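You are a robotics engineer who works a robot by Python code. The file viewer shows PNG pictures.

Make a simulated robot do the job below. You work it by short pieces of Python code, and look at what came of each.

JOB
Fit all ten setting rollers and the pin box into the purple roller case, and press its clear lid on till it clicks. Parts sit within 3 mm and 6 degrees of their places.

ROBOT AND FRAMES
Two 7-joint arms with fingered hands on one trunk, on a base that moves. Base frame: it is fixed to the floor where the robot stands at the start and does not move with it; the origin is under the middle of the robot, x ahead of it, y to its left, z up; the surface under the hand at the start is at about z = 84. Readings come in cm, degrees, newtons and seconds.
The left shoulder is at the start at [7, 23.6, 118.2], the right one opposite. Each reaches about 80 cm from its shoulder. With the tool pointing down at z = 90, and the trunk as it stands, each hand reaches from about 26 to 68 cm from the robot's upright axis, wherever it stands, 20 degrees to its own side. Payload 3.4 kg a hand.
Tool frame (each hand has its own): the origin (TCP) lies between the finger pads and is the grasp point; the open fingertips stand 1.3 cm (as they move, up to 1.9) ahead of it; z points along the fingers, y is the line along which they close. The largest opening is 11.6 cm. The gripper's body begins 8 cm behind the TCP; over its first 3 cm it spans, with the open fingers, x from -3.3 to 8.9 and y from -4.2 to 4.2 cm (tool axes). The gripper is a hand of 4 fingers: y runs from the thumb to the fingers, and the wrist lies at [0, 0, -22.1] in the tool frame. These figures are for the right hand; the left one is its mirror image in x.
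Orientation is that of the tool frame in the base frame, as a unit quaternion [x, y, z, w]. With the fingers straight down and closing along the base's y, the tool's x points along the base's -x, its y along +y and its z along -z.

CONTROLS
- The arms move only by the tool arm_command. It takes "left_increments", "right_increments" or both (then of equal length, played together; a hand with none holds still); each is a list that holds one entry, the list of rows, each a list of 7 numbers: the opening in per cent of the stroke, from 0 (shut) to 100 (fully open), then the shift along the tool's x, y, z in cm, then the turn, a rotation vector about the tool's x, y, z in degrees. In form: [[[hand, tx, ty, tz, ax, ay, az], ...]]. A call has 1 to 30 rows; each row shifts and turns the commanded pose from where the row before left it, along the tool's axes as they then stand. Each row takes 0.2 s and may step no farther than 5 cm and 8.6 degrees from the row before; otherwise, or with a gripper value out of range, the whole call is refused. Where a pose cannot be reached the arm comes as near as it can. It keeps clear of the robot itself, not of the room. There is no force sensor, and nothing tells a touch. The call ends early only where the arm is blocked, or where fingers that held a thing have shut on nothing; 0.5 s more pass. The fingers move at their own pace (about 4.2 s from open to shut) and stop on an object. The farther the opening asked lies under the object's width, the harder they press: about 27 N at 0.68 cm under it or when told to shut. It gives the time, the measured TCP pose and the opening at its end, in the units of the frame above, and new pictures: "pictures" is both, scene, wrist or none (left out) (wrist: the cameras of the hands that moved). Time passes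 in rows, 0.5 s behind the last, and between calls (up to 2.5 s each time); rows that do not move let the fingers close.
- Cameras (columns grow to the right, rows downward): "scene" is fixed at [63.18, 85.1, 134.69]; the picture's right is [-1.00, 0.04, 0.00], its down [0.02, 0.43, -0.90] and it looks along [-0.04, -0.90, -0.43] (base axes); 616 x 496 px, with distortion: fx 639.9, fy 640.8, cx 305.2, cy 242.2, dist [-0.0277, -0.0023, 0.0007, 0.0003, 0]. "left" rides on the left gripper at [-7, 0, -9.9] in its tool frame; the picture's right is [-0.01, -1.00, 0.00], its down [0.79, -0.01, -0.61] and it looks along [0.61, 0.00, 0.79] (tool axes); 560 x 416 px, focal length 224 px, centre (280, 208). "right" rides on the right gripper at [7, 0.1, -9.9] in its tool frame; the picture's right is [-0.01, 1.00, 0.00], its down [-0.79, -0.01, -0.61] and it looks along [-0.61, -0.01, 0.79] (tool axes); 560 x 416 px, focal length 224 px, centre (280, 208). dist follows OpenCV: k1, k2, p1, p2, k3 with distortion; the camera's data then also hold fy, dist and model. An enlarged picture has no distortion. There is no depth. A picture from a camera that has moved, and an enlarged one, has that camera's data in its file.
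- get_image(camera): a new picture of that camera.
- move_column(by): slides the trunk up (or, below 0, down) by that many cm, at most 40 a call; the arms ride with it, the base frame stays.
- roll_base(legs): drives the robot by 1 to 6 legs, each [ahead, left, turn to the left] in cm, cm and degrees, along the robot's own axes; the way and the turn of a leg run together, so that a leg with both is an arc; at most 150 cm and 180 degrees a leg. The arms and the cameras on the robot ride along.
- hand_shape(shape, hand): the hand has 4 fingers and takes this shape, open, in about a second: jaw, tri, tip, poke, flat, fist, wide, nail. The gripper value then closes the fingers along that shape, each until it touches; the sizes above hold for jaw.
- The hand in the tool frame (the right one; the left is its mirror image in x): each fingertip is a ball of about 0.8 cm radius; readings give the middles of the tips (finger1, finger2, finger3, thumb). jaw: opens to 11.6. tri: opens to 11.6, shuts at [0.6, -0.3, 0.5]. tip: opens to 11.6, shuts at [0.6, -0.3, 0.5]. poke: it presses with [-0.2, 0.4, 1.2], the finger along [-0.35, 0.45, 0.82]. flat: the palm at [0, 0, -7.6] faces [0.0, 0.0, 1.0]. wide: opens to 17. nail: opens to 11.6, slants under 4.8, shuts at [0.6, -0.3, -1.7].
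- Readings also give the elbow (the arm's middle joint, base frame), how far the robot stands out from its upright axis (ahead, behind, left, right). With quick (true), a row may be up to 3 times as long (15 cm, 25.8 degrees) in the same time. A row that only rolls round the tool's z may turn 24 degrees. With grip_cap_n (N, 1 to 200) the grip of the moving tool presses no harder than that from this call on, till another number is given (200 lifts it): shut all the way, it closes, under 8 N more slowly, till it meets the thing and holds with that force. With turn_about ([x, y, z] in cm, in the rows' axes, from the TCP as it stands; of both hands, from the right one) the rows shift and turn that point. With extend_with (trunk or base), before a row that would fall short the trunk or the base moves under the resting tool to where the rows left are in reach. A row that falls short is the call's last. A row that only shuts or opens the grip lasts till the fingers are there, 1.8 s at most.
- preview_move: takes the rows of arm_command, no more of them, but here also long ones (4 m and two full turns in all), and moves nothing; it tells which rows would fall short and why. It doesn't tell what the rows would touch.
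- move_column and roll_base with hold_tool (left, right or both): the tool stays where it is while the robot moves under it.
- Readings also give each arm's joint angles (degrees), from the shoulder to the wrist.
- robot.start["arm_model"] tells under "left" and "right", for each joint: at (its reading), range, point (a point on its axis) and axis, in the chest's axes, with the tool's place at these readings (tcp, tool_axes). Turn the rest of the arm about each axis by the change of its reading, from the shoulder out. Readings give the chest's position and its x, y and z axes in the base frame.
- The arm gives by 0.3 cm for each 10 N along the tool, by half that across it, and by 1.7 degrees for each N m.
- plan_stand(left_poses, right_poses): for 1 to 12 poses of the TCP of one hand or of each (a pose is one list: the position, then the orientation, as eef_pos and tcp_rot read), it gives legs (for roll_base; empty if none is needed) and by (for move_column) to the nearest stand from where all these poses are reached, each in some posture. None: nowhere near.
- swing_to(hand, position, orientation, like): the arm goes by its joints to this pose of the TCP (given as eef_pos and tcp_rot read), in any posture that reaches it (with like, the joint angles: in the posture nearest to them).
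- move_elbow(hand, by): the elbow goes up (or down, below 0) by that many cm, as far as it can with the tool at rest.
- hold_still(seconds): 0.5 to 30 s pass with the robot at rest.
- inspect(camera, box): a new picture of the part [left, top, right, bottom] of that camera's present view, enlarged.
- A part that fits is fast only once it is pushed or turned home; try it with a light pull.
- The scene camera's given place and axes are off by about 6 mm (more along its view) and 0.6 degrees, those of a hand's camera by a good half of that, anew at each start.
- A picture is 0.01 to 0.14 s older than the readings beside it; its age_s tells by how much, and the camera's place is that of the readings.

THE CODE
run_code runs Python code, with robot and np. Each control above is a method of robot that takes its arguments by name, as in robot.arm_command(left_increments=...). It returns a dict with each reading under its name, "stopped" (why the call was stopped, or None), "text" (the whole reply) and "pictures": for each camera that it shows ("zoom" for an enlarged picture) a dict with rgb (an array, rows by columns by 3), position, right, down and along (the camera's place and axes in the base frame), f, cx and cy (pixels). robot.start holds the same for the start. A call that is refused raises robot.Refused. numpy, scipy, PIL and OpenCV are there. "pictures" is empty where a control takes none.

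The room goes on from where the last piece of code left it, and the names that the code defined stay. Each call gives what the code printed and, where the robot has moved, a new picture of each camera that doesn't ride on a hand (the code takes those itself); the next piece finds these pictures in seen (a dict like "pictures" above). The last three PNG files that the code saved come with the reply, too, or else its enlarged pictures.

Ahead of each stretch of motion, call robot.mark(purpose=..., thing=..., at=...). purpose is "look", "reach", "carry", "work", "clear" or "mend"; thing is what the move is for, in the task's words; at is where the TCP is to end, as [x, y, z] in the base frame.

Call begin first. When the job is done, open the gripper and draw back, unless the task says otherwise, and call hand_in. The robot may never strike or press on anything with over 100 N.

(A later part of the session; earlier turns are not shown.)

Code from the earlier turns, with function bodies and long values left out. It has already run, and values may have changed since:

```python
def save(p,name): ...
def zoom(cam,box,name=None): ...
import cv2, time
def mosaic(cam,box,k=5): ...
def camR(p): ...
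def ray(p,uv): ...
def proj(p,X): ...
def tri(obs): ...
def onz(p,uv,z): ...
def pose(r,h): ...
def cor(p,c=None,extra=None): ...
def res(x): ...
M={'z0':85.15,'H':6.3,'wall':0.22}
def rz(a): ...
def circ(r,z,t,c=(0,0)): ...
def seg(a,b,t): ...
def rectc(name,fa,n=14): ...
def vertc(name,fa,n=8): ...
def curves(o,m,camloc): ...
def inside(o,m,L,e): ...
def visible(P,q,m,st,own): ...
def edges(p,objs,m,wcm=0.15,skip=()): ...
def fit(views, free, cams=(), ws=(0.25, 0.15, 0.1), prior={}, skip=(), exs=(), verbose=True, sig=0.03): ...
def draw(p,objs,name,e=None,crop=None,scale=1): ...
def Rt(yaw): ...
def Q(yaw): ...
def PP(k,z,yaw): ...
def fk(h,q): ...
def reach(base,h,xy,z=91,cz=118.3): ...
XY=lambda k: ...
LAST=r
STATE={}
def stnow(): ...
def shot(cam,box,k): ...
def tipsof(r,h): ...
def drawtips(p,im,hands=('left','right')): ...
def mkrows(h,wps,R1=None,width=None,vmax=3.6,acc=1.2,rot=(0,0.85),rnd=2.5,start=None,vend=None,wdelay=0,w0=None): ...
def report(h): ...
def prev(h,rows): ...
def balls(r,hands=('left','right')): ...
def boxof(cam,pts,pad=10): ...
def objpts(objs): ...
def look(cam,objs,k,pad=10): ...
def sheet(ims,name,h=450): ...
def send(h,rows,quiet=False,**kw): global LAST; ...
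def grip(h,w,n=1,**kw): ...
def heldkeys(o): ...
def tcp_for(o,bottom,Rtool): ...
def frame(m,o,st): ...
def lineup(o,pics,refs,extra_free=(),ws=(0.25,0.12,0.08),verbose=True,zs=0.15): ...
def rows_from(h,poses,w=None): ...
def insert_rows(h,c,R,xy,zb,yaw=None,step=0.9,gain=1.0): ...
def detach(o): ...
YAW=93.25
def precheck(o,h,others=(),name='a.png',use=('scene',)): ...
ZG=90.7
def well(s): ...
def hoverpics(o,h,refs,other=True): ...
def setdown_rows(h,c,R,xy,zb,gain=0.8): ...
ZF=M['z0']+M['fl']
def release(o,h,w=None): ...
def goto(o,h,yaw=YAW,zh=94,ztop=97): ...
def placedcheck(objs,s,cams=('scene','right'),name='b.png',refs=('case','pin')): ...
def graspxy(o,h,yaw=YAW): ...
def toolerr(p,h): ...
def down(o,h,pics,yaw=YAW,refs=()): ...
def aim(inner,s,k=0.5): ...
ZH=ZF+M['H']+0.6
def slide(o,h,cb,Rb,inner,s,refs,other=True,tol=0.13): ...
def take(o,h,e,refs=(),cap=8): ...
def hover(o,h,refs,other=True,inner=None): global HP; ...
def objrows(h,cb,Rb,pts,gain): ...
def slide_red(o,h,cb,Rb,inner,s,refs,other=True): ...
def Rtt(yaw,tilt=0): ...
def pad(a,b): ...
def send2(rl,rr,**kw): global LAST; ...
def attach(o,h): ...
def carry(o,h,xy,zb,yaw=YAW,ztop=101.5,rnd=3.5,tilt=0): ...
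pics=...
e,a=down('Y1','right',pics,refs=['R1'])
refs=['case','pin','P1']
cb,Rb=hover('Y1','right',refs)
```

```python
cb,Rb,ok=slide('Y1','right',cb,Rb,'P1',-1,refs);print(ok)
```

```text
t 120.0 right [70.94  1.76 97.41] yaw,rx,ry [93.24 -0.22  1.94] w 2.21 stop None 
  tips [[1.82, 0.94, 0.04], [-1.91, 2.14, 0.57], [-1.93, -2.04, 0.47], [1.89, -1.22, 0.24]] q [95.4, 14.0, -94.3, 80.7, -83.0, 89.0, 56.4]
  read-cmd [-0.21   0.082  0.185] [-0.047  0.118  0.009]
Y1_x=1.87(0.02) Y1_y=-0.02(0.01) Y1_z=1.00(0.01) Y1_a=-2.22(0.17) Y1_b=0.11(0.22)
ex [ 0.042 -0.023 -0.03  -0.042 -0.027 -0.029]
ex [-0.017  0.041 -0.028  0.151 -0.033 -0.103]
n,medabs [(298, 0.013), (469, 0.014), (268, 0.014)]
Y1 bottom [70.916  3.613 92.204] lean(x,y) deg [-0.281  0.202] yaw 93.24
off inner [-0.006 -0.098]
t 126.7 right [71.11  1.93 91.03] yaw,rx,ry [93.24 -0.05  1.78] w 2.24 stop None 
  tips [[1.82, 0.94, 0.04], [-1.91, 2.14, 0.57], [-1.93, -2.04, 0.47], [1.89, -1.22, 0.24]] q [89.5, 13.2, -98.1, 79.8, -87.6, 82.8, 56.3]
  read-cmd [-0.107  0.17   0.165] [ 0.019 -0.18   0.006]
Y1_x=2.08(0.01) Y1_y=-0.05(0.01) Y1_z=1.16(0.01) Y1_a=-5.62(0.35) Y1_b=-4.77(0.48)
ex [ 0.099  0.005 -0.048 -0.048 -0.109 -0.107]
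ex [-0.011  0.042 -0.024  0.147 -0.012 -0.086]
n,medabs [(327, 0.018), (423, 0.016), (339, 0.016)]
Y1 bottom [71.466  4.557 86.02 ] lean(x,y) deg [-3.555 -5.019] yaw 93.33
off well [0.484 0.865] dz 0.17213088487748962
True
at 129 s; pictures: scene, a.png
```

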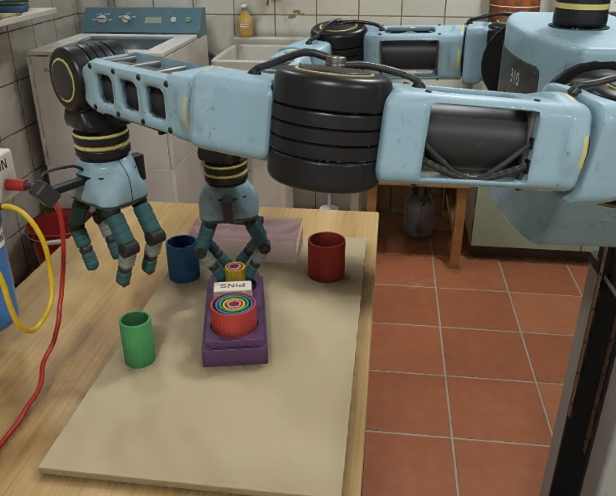

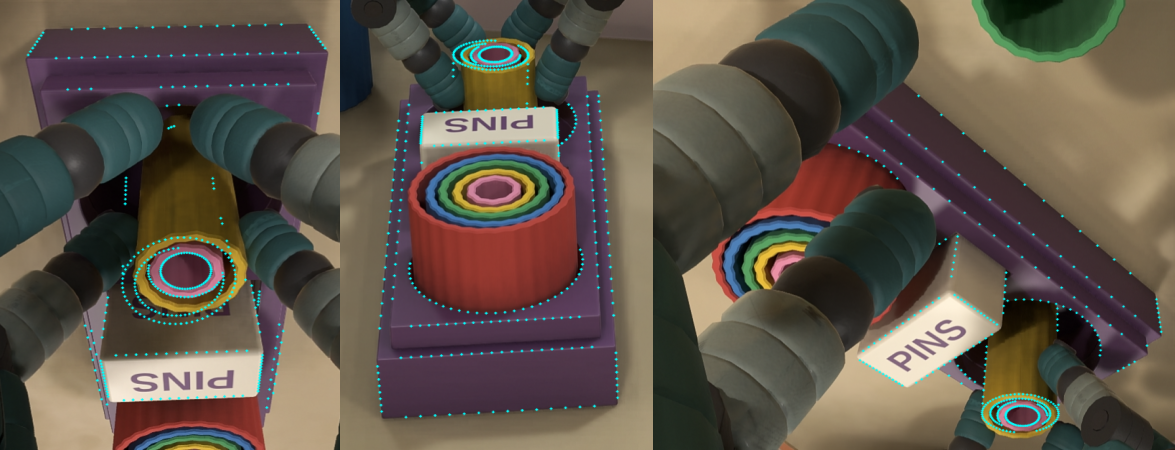

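```python
def topview(p,s,z,half=3.6,n=504,rings=(1,1.5,2,2.5,3)):
    q=cor(p,extra=p.get('ex'));w=well(s);g=np.linspace(-half,half,n)
    X=np.stack([w[0]+g[None,:]+0*g[:,None],w[1]-g[:,None]+0*g[None,:],np.full((n,n),z)],-1)
    uv=proj(q,X).astype(np.float32);im=cv2.remap(p['rgb'],uv[...,0],uv[...,1],cv2.INTER_CUBIC)
    im=(255*(im/255.)**0.75).astype('uint8')
    for r in rings: cv2.circle(im,(n*8-8,n*8-8),int(r/half*n*8),(255,255,255),1,cv2.LINE_AA,4)
    return im
sheet([topview(p,-1,ZF+M['H'],half=2.5,rings=(0.98,1.48)) for p in HP],'b.png',504)
M['Y1X'],M['Y1Y']=well(-1)+[-0.15,0.05];STATE['Y1']='in';attach('Y1','right')
for p in HP:p.pop('ex',None)
cb,Rb=lineup('Y1',HP,['case','pin'],ws=(0.12,0.08,0.06));print(cb[:2]-well(-1),cb[2]-ZF)
sheet([draw(x,['Y1','P1'],None) for x in HP],'a.png',600)
```

```text
Y1_x=1.84(0.01) Y1_y=0.22(0.01) Y1_z=0.98(0.01) Y1_a=-1.57(0.32) Y1_b=-0.03(0.30)
ex [ 0.017 -0.024  0.01  -0.005 -0.037 -0.063]
ex [-0.015  0.037 -0.032  0.162 -0.003 -0.056]
n,medabs [(168, 0.014), (360, 0.014), (280, 0.014)]
Y1 bottom [70.797  3.763 85.819] lean(x,y) deg [ 0.216 -0.065] yaw 93.24
[-0.184  0.071] -0.028182418870386527
at 129 s; pictures: b.png, a.png
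```

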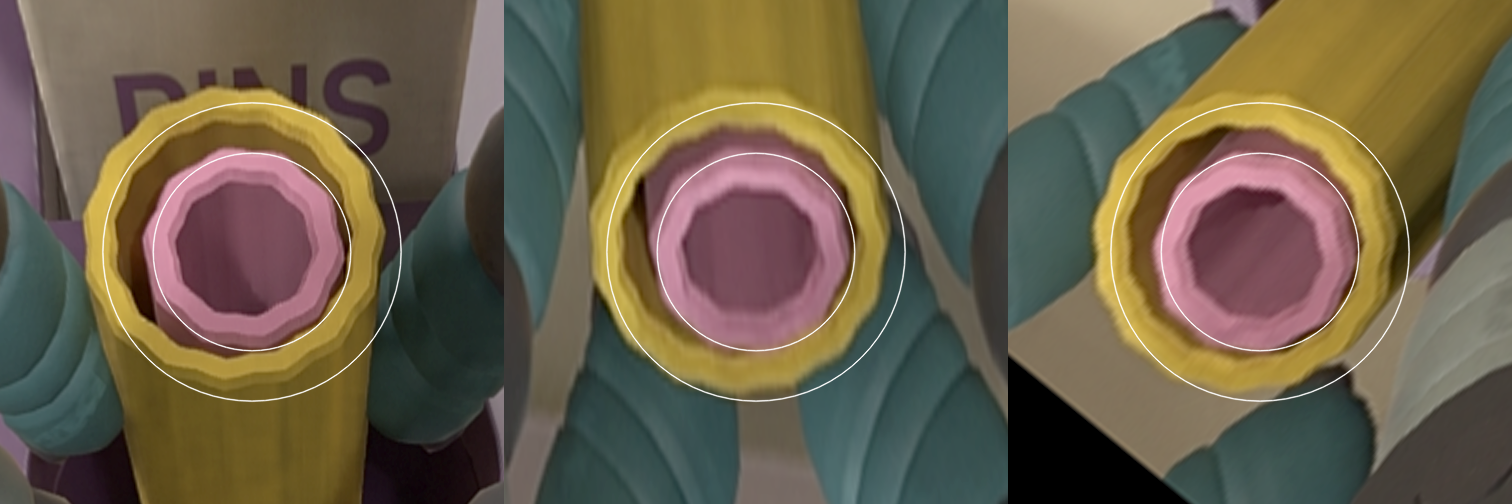

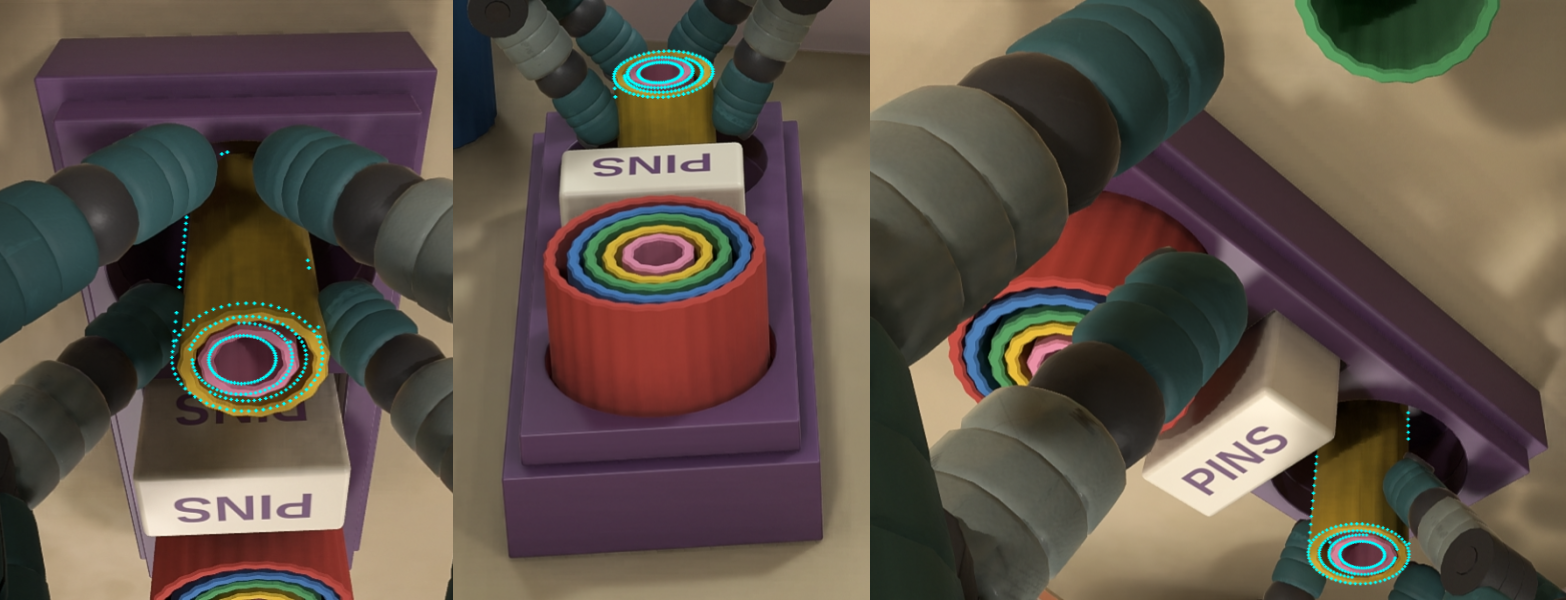

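```python
robot.mark(purpose='carry',thing='yellow setting roller',at=list(pose(LAST,'right')[0]+[0.17,-0.11,0]))
send('right',objrows('right',cb,Rb,[cb+[0.07,-0.04,0.15],cb+[0.17,-0.11,0.15],cb+[0.17,-0.11,0.0]],0))
M['Y1X'],M['Y1Y']=well(-1)+[-0.05,0.03];STATE['Y1']='in';attach('Y1','right')
HP=hoverpics('Y1','right',['case','pin'])
cb,Rb=lineup('Y1',HP,['case','pin'],ws=(0.12,0.08,0.06));print(cb[:2]-well(-1),cb[2]-ZF)
sheet([topview(p,-1,ZF+M['H'],half=2.5,rings=(0.98,1.48)) for p in HP],'b.png',350)
```

```text
t 130.2 right [71.11  1.77 91.08] yaw,rx,ry [93.24 -0.22  1.94] w 2.25 stop None 
  tips [[1.82, 0.94, 0.04], [-1.9, 2.11, 0.44], [-1.93, -2.04, 0.47], [1.89, -1.22, 0.24]] q [89.6, 13.2, -98.1, 79.4, -87.6, 82.9, 55.9]
  read-cmd [-0.277  0.12   0.216] [-0.148 -0.023  0.008]
Y1_x=1.90(0.01) Y1_y=0.02(0.01) Y1_z=0.97(0.01) Y1_a=-2.01(0.28) Y1_b=-0.25(0.28)
ex [-0.007  0.012  0.008  0.019  0.012  0.001]
ex [ 0.01  -0.023 -0.004 -0.056 -0.006  0.078]
n,medabs [(277, 0.012), (368, 0.014), (183, 0.025)]
Y1 bottom [71.025  3.684 85.846] lean(x,y) deg [-0.056 -0.147] yaw 93.24
[ 0.043 -0.008] -0.0018662976322616487
at 132 s; pictures: scene, b.png
```

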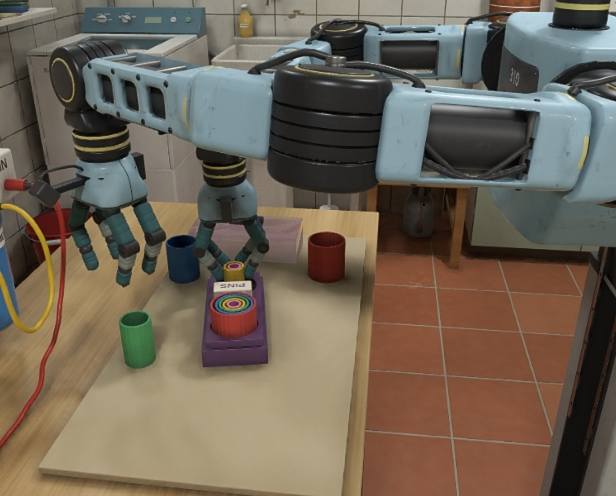

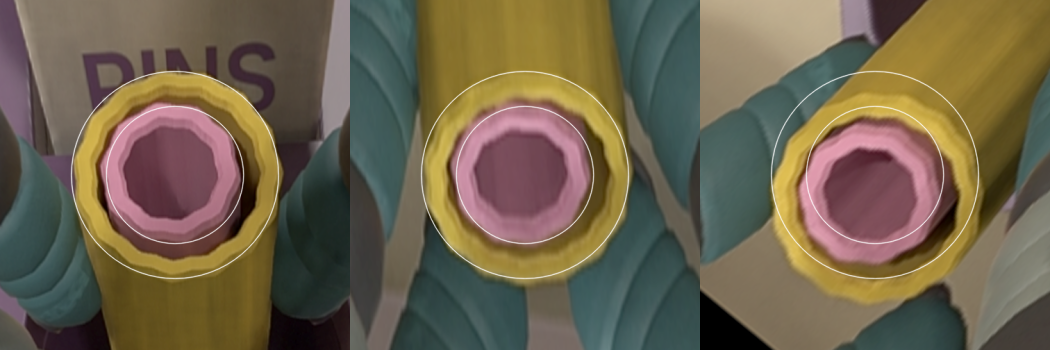

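```python
release('Y1','right',4.4)
assert LAST['right_width']>4
pr=pose(LAST,'right')[0];g=graspxy('G1','left')
rr=mkrows('right',[[pr[0],pr[1],97],[80.5,-9.5,99]],Rt(125),5.7,rot=(0.2,1),rnd=3,acc=0.9,wdelay=4)
rl=mkrows('left',[[*g,96],[*g,94]],Rt(60),4.4,rot=(0,0.9),acc=0.3)
rl,rr=pad(rl,rr)
t=robot.preview_move(left_increments=[rl],right_increments=[rr])['text'];assert t.startswith('every row'),t
robot.mark(purpose='reach',thing='green setting roller',at=[*g,ZG])
send2(rl,rr)
old=np.array(XY('G1'))
pics=precheck('G1','left',['case'])
pc=placedcheck(['Y1'],-1,cams=('right','scene'))
sheet([topview(p,-1,ZF+M['H'],half=2.5,rings=(0.98,1.48)) for p in pc],'b.png',300)
if np.linalg.norm(old-XY('G1'))<0.06:
    e,a=down('G1','left',pics,yaw=60,refs=[])
    cb,Rb=take('G1','left',e,[])
```

```text
width 4.43
t 136.3 left [82.65 16.53 94.04] yaw,rx,ry [59.84 -0.17  0.3 ] w 4.36 stop None 
  tips [[-1.88, 2.82, 0.52], [1.88, 3.06, 0.34], [1.81, -2.87, 0.49], [-1.83, -3.03, 0.43]] q [93.2, 24.8, -99.1, 65.3, -84.0, 84.2, 16.6]
t 136.3 right [80.46 -9.49 98.93] yaw,rx,ry [125.23   0.41   0.05] w 5.65 stop None 
  tips [[1.86, 3.55, 0.48], [-1.92, 3.55, 0.49], [-1.91, -3.69, 0.33], [1.83, -3.6, 0.52]] q [95.0, 16.2, -92.8, 56.4, -85.0, 91.2, -1.9]
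G1x=82.71(0.01) G1y=16.50(0.01)
ex [-0.07   0.001  0.046 -0.014  0.147 -0.132]
n,medabs [(269, 0.014), (344, 0.013)]
moved [0.001 0.01 ]
Y1 off well [ 0.048 -0.051]
t 137.8 left [82.77 16.59 90.65] yaw,rx,ry [59.75 -0.1  -0.06] w 4.36 stop None 
  tips [[-1.88, 2.82, 0.52], [1.88, 3.06, 0.34], [1.81, -2.87, 0.49], [-1.83, -3.03, 0.43]] q [90.0, 24.0, -100.2, 64.0, -85.7, 80.6, 16.3]
  read-cmd [-0.043  0.228 -0.098] [-0.274  0.262 -0.082]

ex [-0.027 -0.06   0.03  -0.084  0.037  0.005]
n,medabs [(185, 0.015)]
in tool [0.023 0.019 0.491]
t 139.4 left [82.77 16.59 90.64] yaw,rx,ry [59.75 -0.1  -0.06] w 2.06 stop None 
  tips [[-1.94, 1.57, 0.41], [1.93, 1.8, 0.4], [1.97, -1.74, 0.43], [-1.9, -1.56, 0.36]] q [90.0, 24.0, -100.2, 64.1, -85.7, 80.6, 16.3]
  read-cmd [-0.043  0.228 -0.108] [-0.274  0.262 -0.082]
[-0.11, 0.01, 0.9, 0.1, -0.06]
G1_x=-0.03(0.03) G1_y=-0.02(0.03) G1_z=0.99(0.02) G1_a=-0.45(0.23) G1_b=-0.45(0.17)
ex [-0.024 -0.032  0.034 -0.056  0.037 -0.005]
n,medabs [(143, 0.014), (101, 0.012)]
G1 bottom [82.842 16.56  85.432] lean(x,y) deg [-0.669 -0.062] yaw 59.75
at 139 s; pictures: scene, b.png, a.png
```

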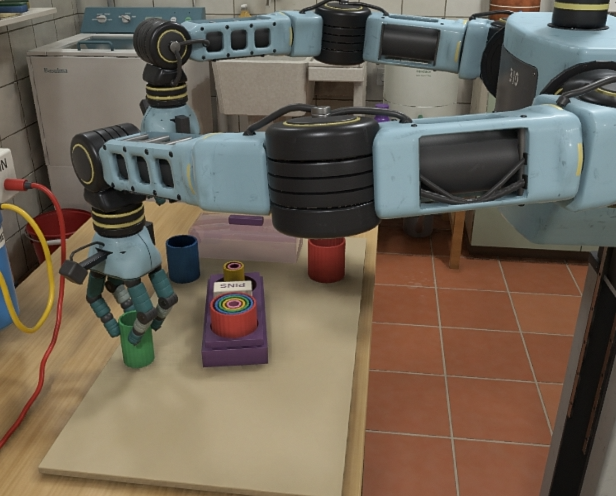

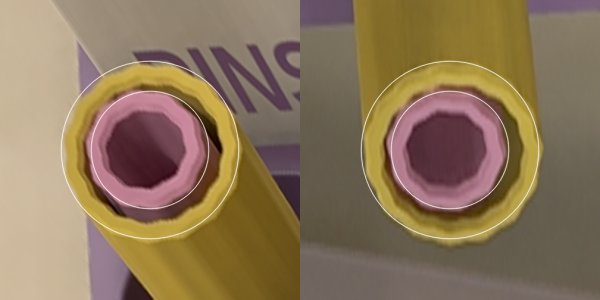

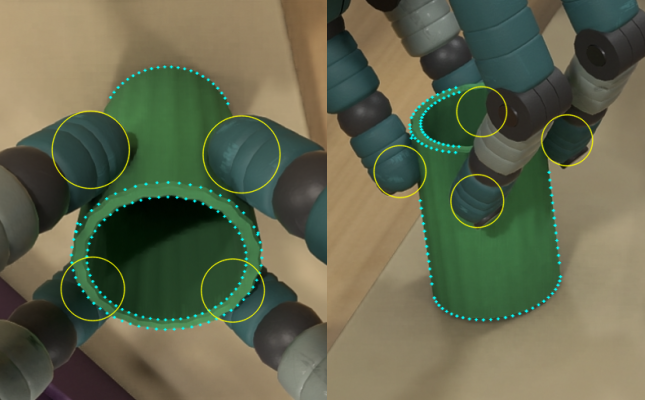

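```python
carry('G1','left',aim('Y1',-1,0.8),ZH)
refs=['case','pin','Y1']
cb,Rb=hover('G1','left',refs,inner='Y1');print('Y1 off',aim('Y1',-1,1)-well(-1),'G off',cb[:2]-aim('Y1',-1,1))
if np.linalg.norm(cb[:2]-aim('Y1',-1,1))<0.4 and np.degrees(np.linalg.norm(Rb[:2,2]))<2.5:
    cb,Rb,ok=slide('G1','left',cb,Rb,'Y1',-1,refs);print(ok)
    sheet([topview(p,-1,ZF+M['H'],half=2.8,rings=(0.98,1.48,1.98)) for p in HP],'b.png',350)
```

```text
t 142.4 left [71.03  3.42 97.87] yaw,rx,ry [93.32  0.49  0.01] w 1.94 stop None 
  tips [[-1.94, 1.57, 0.41], [1.93, 1.8, 0.4], [1.97, -1.74, 0.43], [-1.9, -1.56, 0.36]] q [99.6, 14.2, -98.6, 83.1, -80.3, 85.4, 78.1]
  read-cmd [0.048 0.067 0.021] [ 0.212  0.276 -0.007]
G1_x=-0.06(0.02) G1_y=-0.03(0.01) G1_z=0.92(0.01) G1_a=0.46(0.17) G1_b=-0.05(0.17) Y1X=71.05(0.01) Y1Y=3.58(0.02)
ex [-0.017 -0.018 -0.056 -0.062  0.019 -0.001]
ex [ 0.035 -0.023 -0.059 -0.159 -0.119 -0.01 ]
n,medabs [(376, 0.015), (464, 0.015), (311, 0.014)]
G1 bottom [71.009  3.411 92.584] lean(x,y) deg [ 0.477 -0.511] yaw 93.32
Y1 off [ 0.065 -0.112] G off [-0.038 -0.169]
t 143.3 left [71.12  3.5  97.51] yaw,rx,ry [93.4  -0.15 -0.33] w 1.94 stop None 
  tips [[-1.94, 1.57, 0.41], [1.93, 1.8, 0.4], [1.97, -1.74, 0.43], [-1.9, -1.56, 0.36]] q [99.3, 15.2, -98.8, 84.3, -81.0, 84.4, 78.3]
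  read-cmd [ 0.145 -0.078  0.028] [0.007 0.339 0.069]
G1_x=0.09(0.02) G1_y=0.01(0.01) G1_z=0.92(0.01) G1_a=0.32(0.18) G1_b=-0.02(0.17)
ex [ 0.063 -0.091 -0.022 -0.213 -0.108  0.039]
ex [ 0.037 -0.022 -0.058 -0.164 -0.124 -0.01 ]
n,medabs [(375, 0.015), (423, 0.015), (308, 0.014)]
G1 bottom [71.098  3.572 92.233] lean(x,y) deg [-0.007  0.149] yaw 93.4
off inner [ 0.05  -0.008]
t 145.5 left [70.76  3.77 91.17] yaw,rx,ry [93.49 -0.15 -0.33] w 1.92 stop None 
  tips [[-1.94, 1.57, 0.41], [1.93, 1.8, 0.4], [1.97, -1.74, 0.43], [-1.79, -1.54, 0.38]] q [93.5, 14.7, -102.7, 84.3, -86.0, 78.4, 79.2]
  read-cmd [-0.163  0.124  0.073] [-0.068  0.336  0.152]
G1_x=-0.10(0.01) G1_y=-0.09(0.01) G1_z=0.88(0.01) G1_a=0.07(0.22) G1_b=-0.05(0.19)
ex [ 0.091 -0.109  0.023 -0.132 -0.106  0.047]
ex [ 0.026 -0.027 -0.061 -0.156 -0.128 -0.003]
n,medabs [(324, 0.015), (414, 0.017), (331, 0.015)]
G1 bottom [70.878  3.662 85.847] lean(x,y) deg [-0.256  0.105] yaw 93.49
off well [-0.104 -0.031] dz -0.000875639413138174
True
at 146 s; pictures: scene, a.png, b.png
```

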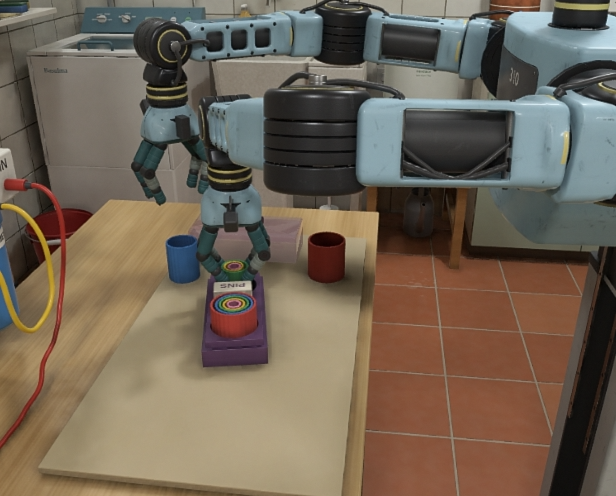

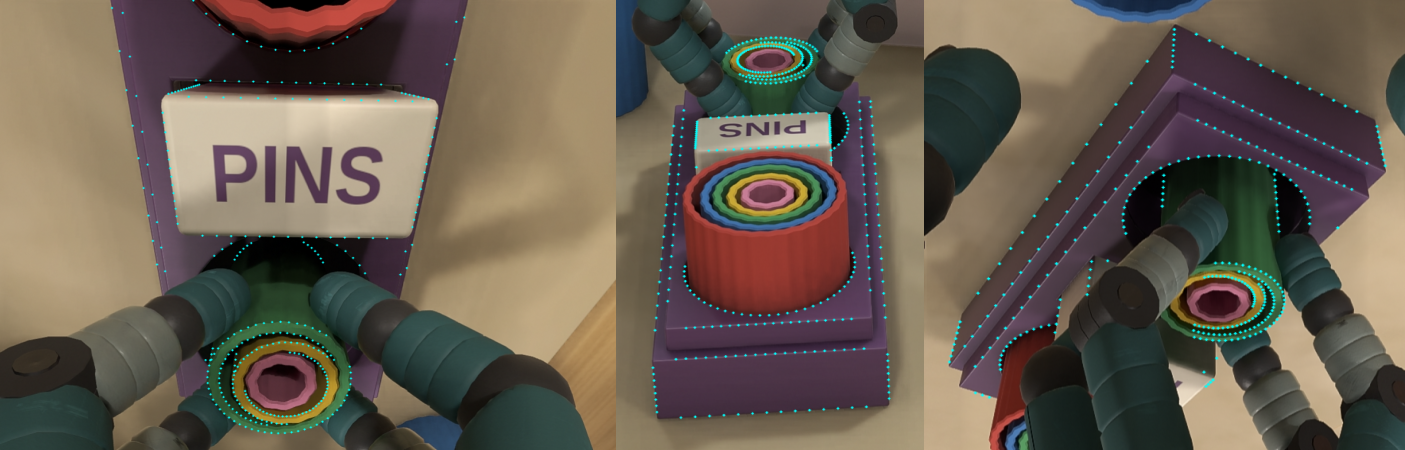

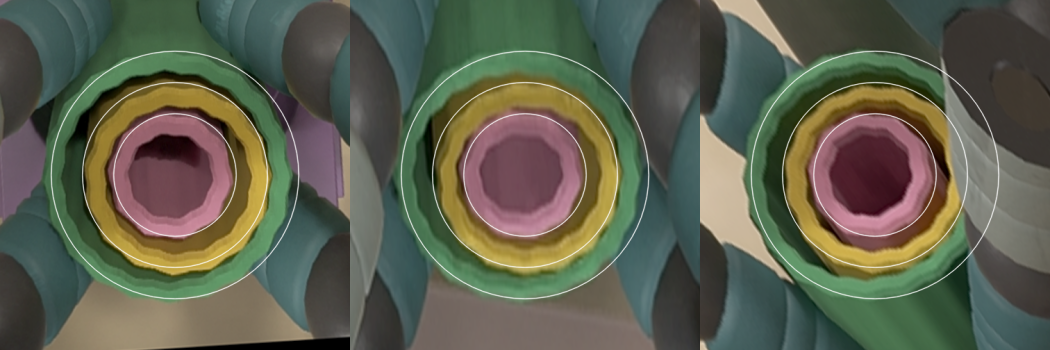

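```python
release('G1','left',4.4)
pl=pose(LAST,'left')[0];g=graspxy('B1','right')
rl=mkrows('left',[[pl[0],pl[1],97.5],[82,20,101]],Rt(44),9.5,rot=(0.2,1),rnd=3,acc=0.9,wdelay=4)
rr=mkrows('right',[[*g,96],[*g,94]],Rt(YAW),5.7,rot=(0,0.9),acc=0.6)
rr=[[rr[0][0],0,0,0,0,0,0]]*max(0,len(rl)-len(rr)+2)+rr
rl,rr=pad(rl,rr)
t=robot.preview_move(left_increments=[rl],right_increments=[rr])['text'];assert t.startswith('every row'),t
robot.mark(purpose='reach',thing='blue setting roller',at=[*g,ZG])
send2(rl,rr)
old=np.array(XY('B1'))
pics=precheck('B1','right',['case'])
pc=placedcheck(['G1'],-1,cams=('left','scene'))
if np.linalg.norm(old-XY('B1'))<0.06:
    e,a=down('B1','right',pics,refs=[])
    cb,Rb=take('B1','right',e,[])
```

```text
width 4.5
t 150.1 left [ 82.06  20.09 100.99] yaw,rx,ry [44.05 -0.11 -0.04] w 9.41 stop None 
  tips [[-1.9, 5.48, 0.45], [1.84, 5.51, 0.47], [1.91, -5.59, 0.51], [-1.69, -5.46, 0.46]] q [100.1, 31.3, -97.0, 70.6, -81.5, 91.0, -0.2]
t 150.1 right [79.92 -6.   93.91] yaw,rx,ry [93.24 -0.09  0.24] w 5.65 stop None 
  tips [[1.86, 3.55, 0.48], [-1.92, 3.55, 0.49], [-1.91, -3.69, 0.33], [1.83, -3.6, 0.52]] q [90.6, 12.1, -95.2, 56.5, -86.8, 86.3, 34.2]
B1x=79.90(0.01) B1y=-5.92(0.02)
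ex [-0.001 -0.037 -0.051 -0.118  0.038  0.028]
n,medabs [(257, 0.016), (320, 0.013)]
moved [-0.011  0.008]
G1 off well [-0.144  0.   ]
t 151.3 right [79.95 -5.8  90.86] yaw,rx,ry [93.08 -0.16 -0.  ] w 5.65 stop None 
  tips [[1.86, 3.55, 0.48], [-1.92, 3.55, 0.49], [-1.91, -3.69, 0.33], [1.83, -3.6, 0.52]] q [87.6, 11.6, -96.5, 56.0, -88.4, 82.8, 34.3]
  read-cmd [-0.197  0.133  0.187] [0.062 0.103 0.057]

ex [ 0.077 -0.015 -0.01  -0.032 -0.089 -0.067]
n,medabs [(179, 0.015)]
in tool [0.092 0.152 0.646]
t 152.8 right [79.95 -5.81 90.86] yaw,rx,ry [93.08 -0.16 -0.  ] w 3.24 stop None 
  tips [[1.91, 2.33, 0.43], [-1.91, 2.39, 0.36], [-1.91, -2.43, 0.48], [1.89, -2.32, 0.37]] q [87.6, 11.6, -96.4, 56.0, -88.4, 82.8, 34.3]
  read-cmd [-0.197  0.123  0.187] [0.062 0.103 0.057]
[-0.11, 0.05, 0.68, -0.0, -0.16]
B1_x=0.07(0.03) B1_y=0.09(0.02) B1_z=0.76(0.02) B1_a=-0.47(0.21) B1_b=0.05(0.18)
ex [ 0.05   0.     0.013  0.026 -0.07  -0.044]
n,medabs [(145, 0.013), (84, 0.016)]
B1 bottom [79.909 -5.766 85.422] lean(x,y) deg [-0.477  0.187] yaw 93.08
at 153 s; pictures: scene, b.png, a.png
```

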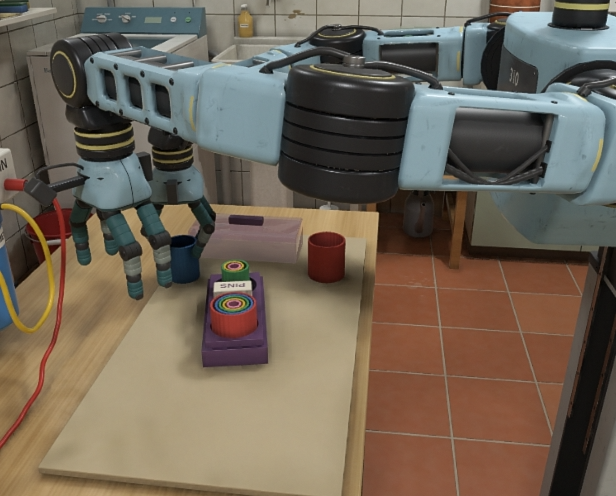

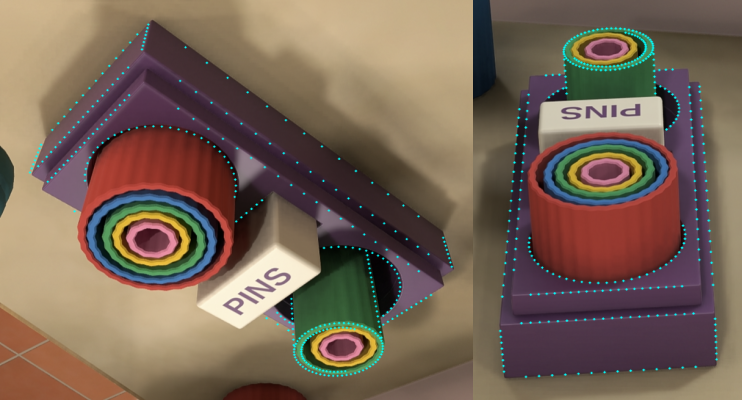

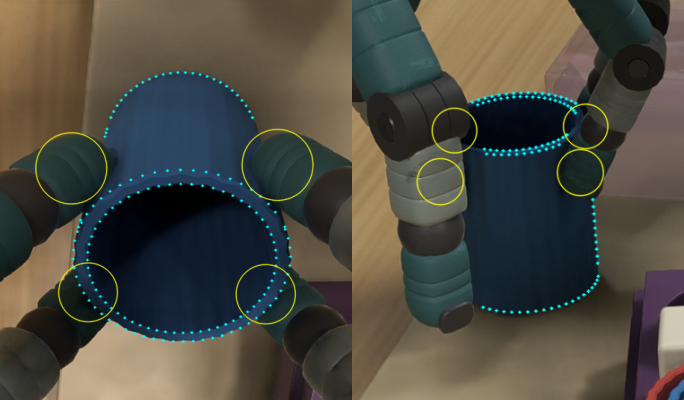

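```python
def slide(o,h,cb,Rb,inner,s,refs,other=True,tol=0.13):
    pin_=aim(inner,s,1);entry=aim(inner,s,0.8);final=aim(inner,s,0.1);zt=ZF+M['H']
    if np.linalg.norm(cb[:2]-pin_)>0.07 or np.degrees(np.linalg.norm(Rb[:2,2]))>0.7:
        send(h,objrows(h,cb,Rb,[[*(entry+cb[:2])/2,(cb[2]+zt+0.17)/2],[*entry,zt+0.17]],0.85))
        cb,Rb=hover(o,h,refs,other)
    print('off inner',cb[:2]-pin_)
    if np.linalg.norm(cb[:2]-pin_)>tol: return cb,Rb,False
    zs=[zt+0.02,zt-0.4]+list(np.linspace(zt-1.2,ZF+0.4,5))+[ZF-0.02]
    send(h,objrows(h,cb,Rb,[[*(entry+(final-entry)*np.clip((zt-z)/3.5,0,1)),z] for z in zs],0.5))
    cb,Rb=hover(o,h,refs,other);print('off well',cb[:2]-well(s),'dz',cb[2]-ZF)
    return cb,Rb,True
carry('B1','right',aim('G1',-1,0.8),ZH)
refs=['case','pin','G1','R2']
cb,Rb=hover('B1','right',refs,inner='G1');print('G1 off',aim('G1',-1,1)-well(-1),'B off',cb[:2]-aim('G1',-1,1))
if np.linalg.norm(cb[:2]-aim('G1',-1,1))<0.4 and np.degrees(np.linalg.norm(Rb[:2,2]))<2.5:
    cb,Rb,ok=slide('B1','right',cb,Rb,'G1',-1,refs);print(ok)
    sheet([topview(p,-1,ZF+M['H'],half=3.2,rings=(0.98,1.48,1.98,2.48)) for p in HP],'b.png',400)
```

```text
t 155.7 right [70.82  3.82 98.14] yaw,rx,ry [93.08 -0.16 -0.  ] w 3.19 stop None 
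  tips [[1.91, 2.33, 0.43], [-1.87, 2.41, 0.46], [-1.91, -2.43, 0.48], [1.89, -2.32, 0.37]] q [96.7, 11.6, -94.4, 81.3, -83.4, 88.0, 59.1]
  read-cmd [-0.282  0.293  0.267] [-0.099  0.099 -0.114]
B1_x=-0.06(0.01) B1_y=0.09(0.01) B1_z=0.82(0.01) B1_a=-0.40(0.15) B1_b=0.38(0.15) G1X=70.83(0.01) G1Y=3.67(0.02)
ex [ 0.026  0.039 -0.04   0.048  0.009  0.029]
ex [-0.042  0.072  0.08  -0.002  0.218 -0.138]
n,medabs [(365, 0.016), (584, 0.015), (492, 0.017)]
B1 bottom [70.776  3.7   92.759] lean(x,y) deg [-0.427  0.516] yaw 93.08
G1 off [-0.153 -0.023] B off [-0.052  0.031]
off inner [-0.052  0.031]
t 157.6 right [71.05  3.69 91.19] yaw,rx,ry [93.24  0.08  0.08] w 3.24 stop None 
  tips [[1.91, 2.33, 0.43], [-1.92, 2.41, 0.44], [-1.91, -2.43, 0.48], [1.89, -2.32, 0.37]] q [90.3, 11.1, -98.6, 80.0, -88.3, 81.2, 58.7]
  read-cmd [-0.275  0.185  0.248] [-0.116 -0.028  0.047]
B1_x=0.02(0.01) B1_y=0.07(0.01) B1_z=0.85(0.01) B1_a=-0.13(0.23) B1_b=0.28(0.21)
ex [ 0.081 -0.066 -0.1   -0.172 -0.11  -0.058]
ex [-0.027  0.081  0.085 -0.016  0.213 -0.164]
n,medabs [(389, 0.015), (547, 0.016), (501, 0.017)]
B1 bottom [70.985  3.686 85.835] lean(x,y) deg [-0.063  0.191] yaw 93.24
off well [ 0.003 -0.007] dz -0.012267314500164161
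True
at 158 s; pictures: scene, a.png, b.png
```

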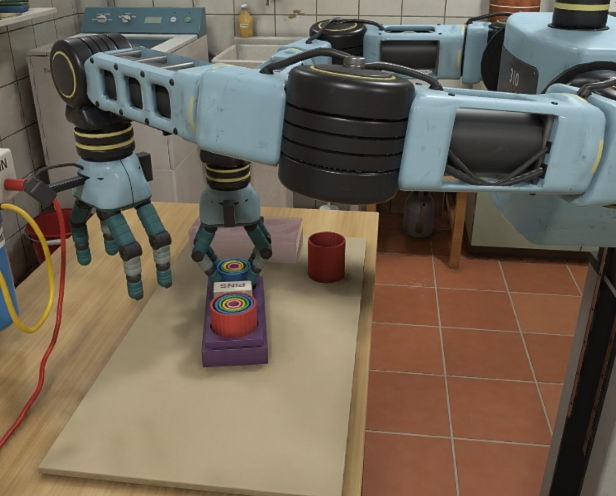

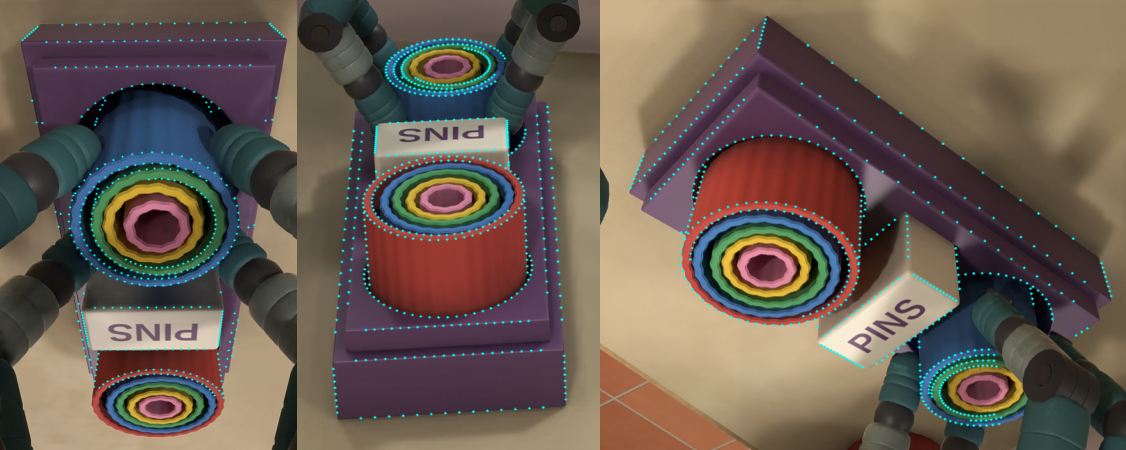

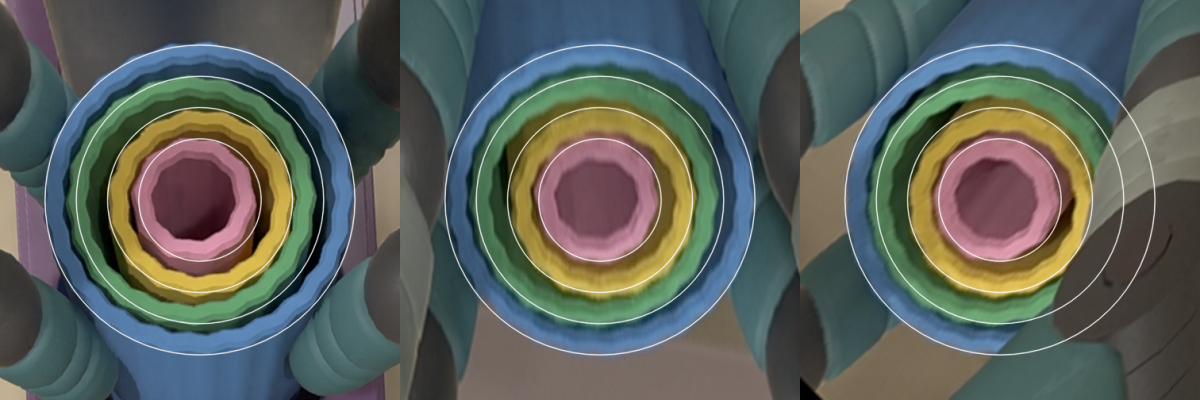

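```python
release('B1','right',5.7)
goto('R1','right',ztop=96.5)
old=np.array(XY('R1'))
pics=precheck('R1','right',['case'])
if np.linalg.norm(old-XY('R1'))<0.06:
    e,a=down('R1','right',pics,refs=[])
    cb,Rb=take('R1','right',e,[])
    assert np.degrees(np.linalg.norm(Rb[:2,2]))<2.5
    carry('R1','right',aim('B1',-1,0.6),ZH)
    refs=['case','pin','B1','R2']
    cb,Rb=hover('R1','right',refs,inner='B1');print('B1 off',aim('B1',-1,1)-well(-1),'R1 off',cb[:2]-well(-1))
```

```text
width 5.66
t 161.5 right [57.05 -5.61 94.06] yaw,rx,ry [93.08 -0.08 -0.08] w 6.76 stop None 
  tips [[1.94, 4.13, 0.34], [-1.92, 4.27, 0.4], [-1.93, -4.24, 0.55], [1.9, -4.17, 0.41]] q [95.7, 41.5, -99.5, 126.1, -90.1, 82.9, 74.2]
  read-cmd [-0.301  0.117  0.205] [-0.029 -0.269 -0.124]
R1x=56.94(0.01) R1y=-5.62(0.01)
ex [ 0.01   0.015 -0.045 -0.04   0.03   0.045]
n,medabs [(220, 0.011), (388, 0.012)]
moved [ 0.007 -0.008]
t 162.9 right [56.9  -5.66 90.64] yaw,rx,ry [93.32 -0.08  0.08] w 6.76 stop None 
  tips [[1.94, 4.13, 0.34], [-1.92, 4.27, 0.4], [-1.93, -4.24, 0.55], [1.9, -4.17, 0.41]] q [92.2, 40.7, -102.5, 125.0, -95.3, 80.0, 74.6]
  read-cmd [-0.327  0.088  0.144] [-0.112 -0.19  -0.05 ]

ex [-0.032 -0.057 -0.071 -0.115  0.042  0.031]
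n,medabs [(185, 0.013)]
in tool [-0.109 -0.091  0.355]
t 164.3 right [56.88 -5.66 90.62] yaw,rx,ry [93.32 -0.08  0.08] w 4.44 stop None 
  tips [[1.88, 3.01, 0.5], [-1.95, 3.12, 0.36], [-1.94, -3.08, 0.42], [1.9, -2.93, 0.42]] q [92.1, 40.7, -102.5, 125.1, -95.3, 80.0, 74.6]
  read-cmd [-0.347  0.088  0.124] [-0.112 -0.19  -0.05 ]
[0.03, -0.06, 0.92, -0.08, -0.08]
R1_x=0.14(0.03) R1_y=-0.08(0.01) R1_z=0.99(0.02) R1_a=-0.17(0.15) R1_b=-0.29(0.14)
ex [-0.033  0.016 -0.033 -0.003  0.043  0.029]
n,medabs [(156, 0.015), (155, 0.008)]
R1 bottom [56.962 -5.494 85.404] lean(x,y) deg [-0.07  -0.216] yaw 93.32
t 167.3 right [71.12  3.59 97.86] yaw,rx,ry [93.32  0.07  0.41] w 4.44 stop None 
  tips [[1.98, 2.98, 0.47], [-1.95, 3.12, 0.36], [-1.94, -3.08, 0.42], [1.9, -2.93, 0.42]] q [96.9, 11.4, -95.2, 80.0, -82.5, 87.3, 58.0]
  read-cmd [-0.136  0.158  0.149] [-0.042  0.217  0.024]
R1_x=0.12(0.01) R1_y=0.06(0.01) R1_z=0.99(0.01) R1_a=-0.60(0.14) R1_b=-0.18(0.13) B1X=70.98(0.01) B1Y=3.71(0.02)
ex [ 0.114  0.017 -0.049 -0.007 -0.131 -0.042]
ex [-0.042  0.075  0.085 -0.006  0.205 -0.153]
n,medabs [(363, 0.015), (578, 0.016), (490, 0.015)]
R1 bottom [71.078  3.734 92.654] lean(x,y) deg [-0.176 -0.287] yaw 93.32
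B1 off [-0.002  0.018] R1 off [0.097 0.041]
at 167 s; pictures: scene, a.png
```

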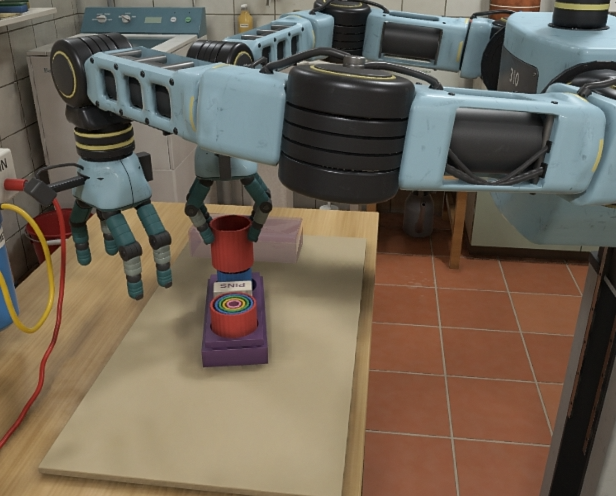

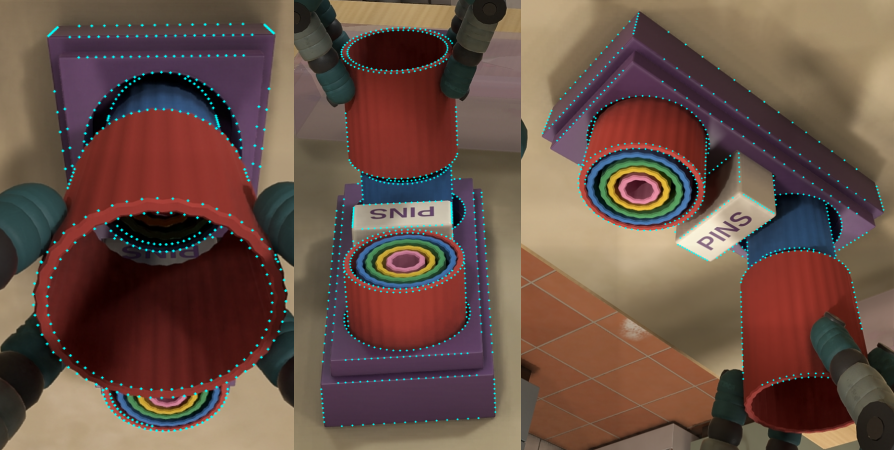

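```python
cb,Rb,ok=slide_red('R1','right',cb,Rb,'B1',-1,refs);print(ok)
sheet([topview(p,-1,ZF+M['H'],half=3.6,rings=(0.98,1.48,1.98,2.48,2.99)) for p in HP],'b.png',400)
```

```text
t 168.1 right [71.05  3.5  97.44] yaw,rx,ry [93.24 -0.33  0.31] w 4.44 stop None 
  tips [[1.98, 2.98, 0.47], [-1.95, 3.12, 0.36], [-1.94, -3.08, 0.42], [1.9, -2.93, 0.42]] q [96.6, 11.2, -95.6, 80.1, -82.9, 87.2, 58.3]
  read-cmd [-0.122  0.074  0.164] [-0.202 -0.025 -0.057]
R1_x=0.13(0.01) R1_y=0.06(0.01) R1_z=0.95(0.01) R1_a=-0.43(0.14) R1_b=-0.15(0.13)
ex [ 0.082  0.054 -0.019  0.112 -0.101 -0.046]
ex [-0.04   0.073  0.085 -0.003  0.222 -0.142]
n,medabs [(365, 0.015), (555, 0.015), (484, 0.016)]
R1 bottom [71.003  3.615 92.192] lean(x,y) deg [-0.103  0.157] yaw 93.24
off inner [ 0.024 -0.095]
t 169.6 right [70.91  3.7  94.33] yaw,rx,ry [93.24  0.07  0.41] w 4.44 stop None 
  tips [[1.98, 2.98, 0.47], [-1.95, 3.12, 0.36], [-1.94, -3.08, 0.42], [1.9, -2.93, 0.42]] q [93.7, 11.3, -97.5, 80.6, -85.1, 84.0, 58.6]
  read-cmd [-0.244  0.191  0.143] [ 0.122  0.016 -0.059]
R1_x=0.04(0.01) R1_y=0.07(0.01) R1_z=0.89(0.01) R1_a=-0.33(0.13) R1_b=-0.07(0.12)
ex [ 0.043 -0.044  0.03   0.013 -0.056 -0.016]
ex [-0.033  0.074  0.082 -0.005  0.215 -0.144]
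n,medabs [(446, 0.014), (511, 0.015), (501, 0.016)]
R1 bottom [70.84   3.749 89.024] lean(x,y) deg [ 0.08  -0.154] yaw 93.24
off well [-0.141  0.056]
False
at 170 s; pictures: scene, a.png, b.png
```

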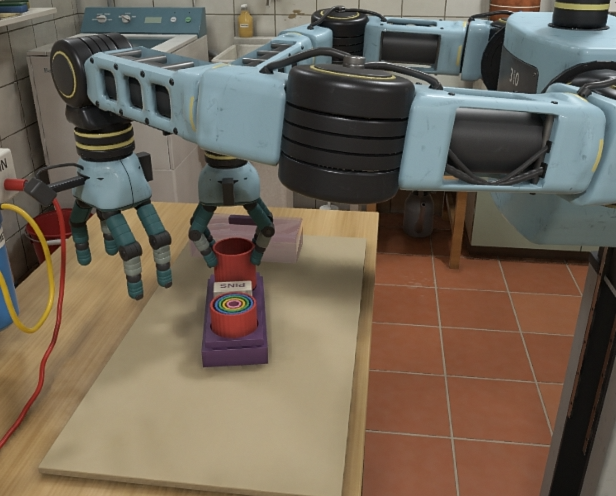

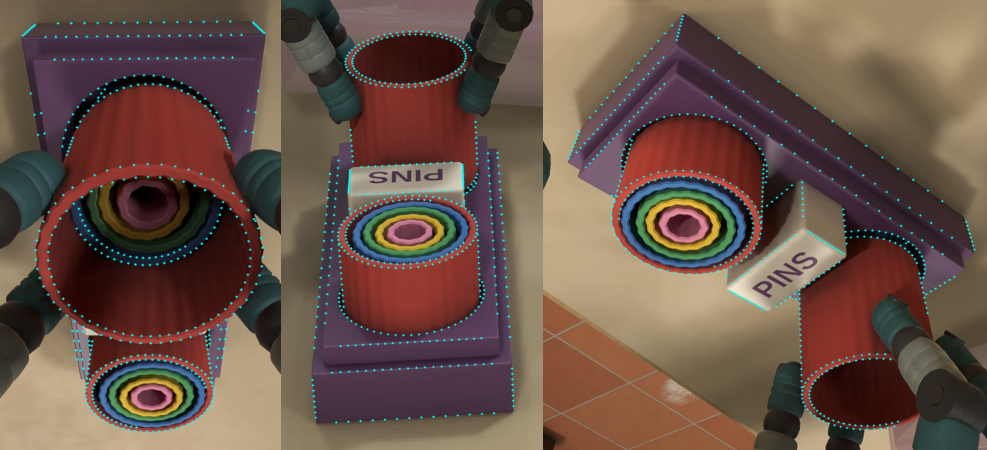

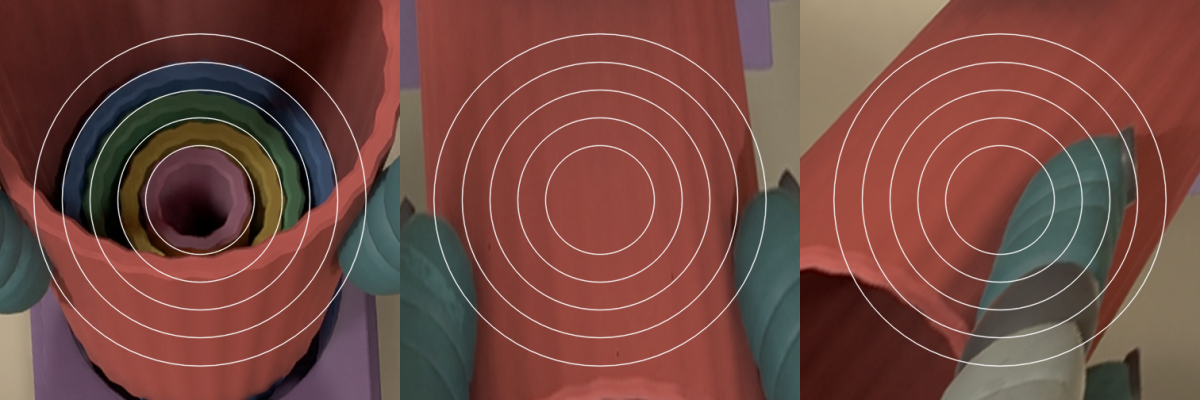

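```python
zw=M['z0']+M['ch'];w=well(-1)
send('right',objrows('right',cb,Rb,[[*w,z] for z in [zw+0.13,zw-0.15,zw-0.8,zw-1.7,ZF+0.4,ZF-0.02]],0))
cb,Rb=hover('R1','right',refs);print('off well',cb[:2]-w,'dz',cb[2]-ZF)
sheet([topview(p,-1,ZF+M['H'],half=3.6,rings=(0.98,1.48,1.98,2.48,2.99)) for p in HP],'b.png',450)
SL=shot('scene',[180,205,312,270],6);save(SL,'c.png')
```

```text
t 171.3 right [70.97  3.61 91.21] yaw,rx,ry [93.24  0.07  0.41] w 4.44 stop None 
  tips [[1.98, 2.98, 0.47], [-1.95, 3.12, 0.36], [-1.94, -3.08, 0.42], [1.9, -2.93, 0.42]] q [90.7, 10.8, -99.4, 79.5, -87.3, 81.0, 58.2]
  read-cmd [-0.327  0.164  0.22 ] [ 0.122  0.016 -0.059]
R1_x=0.05(0.01) R1_y=-0.00(0.01) R1_z=0.84(0.01) R1_a=-0.24(0.22) R1_b=-0.33(0.23)
ex [ 0.04   0.028 -0.08  -0.003 -0.03   0.015]
ex [-0.034  0.072  0.082  0.003  0.227 -0.139]
n,medabs [(460, 0.011), (547, 0.015), (491, 0.015)]
R1 bottom [70.954  3.701 85.848] lean(x,y) deg [ 0.185 -0.418] yaw 93.24
off well [-0.027  0.009] dz 0.0009831876089236857
at 171 s; pictures: scene, a.png, b.png, c.png
```

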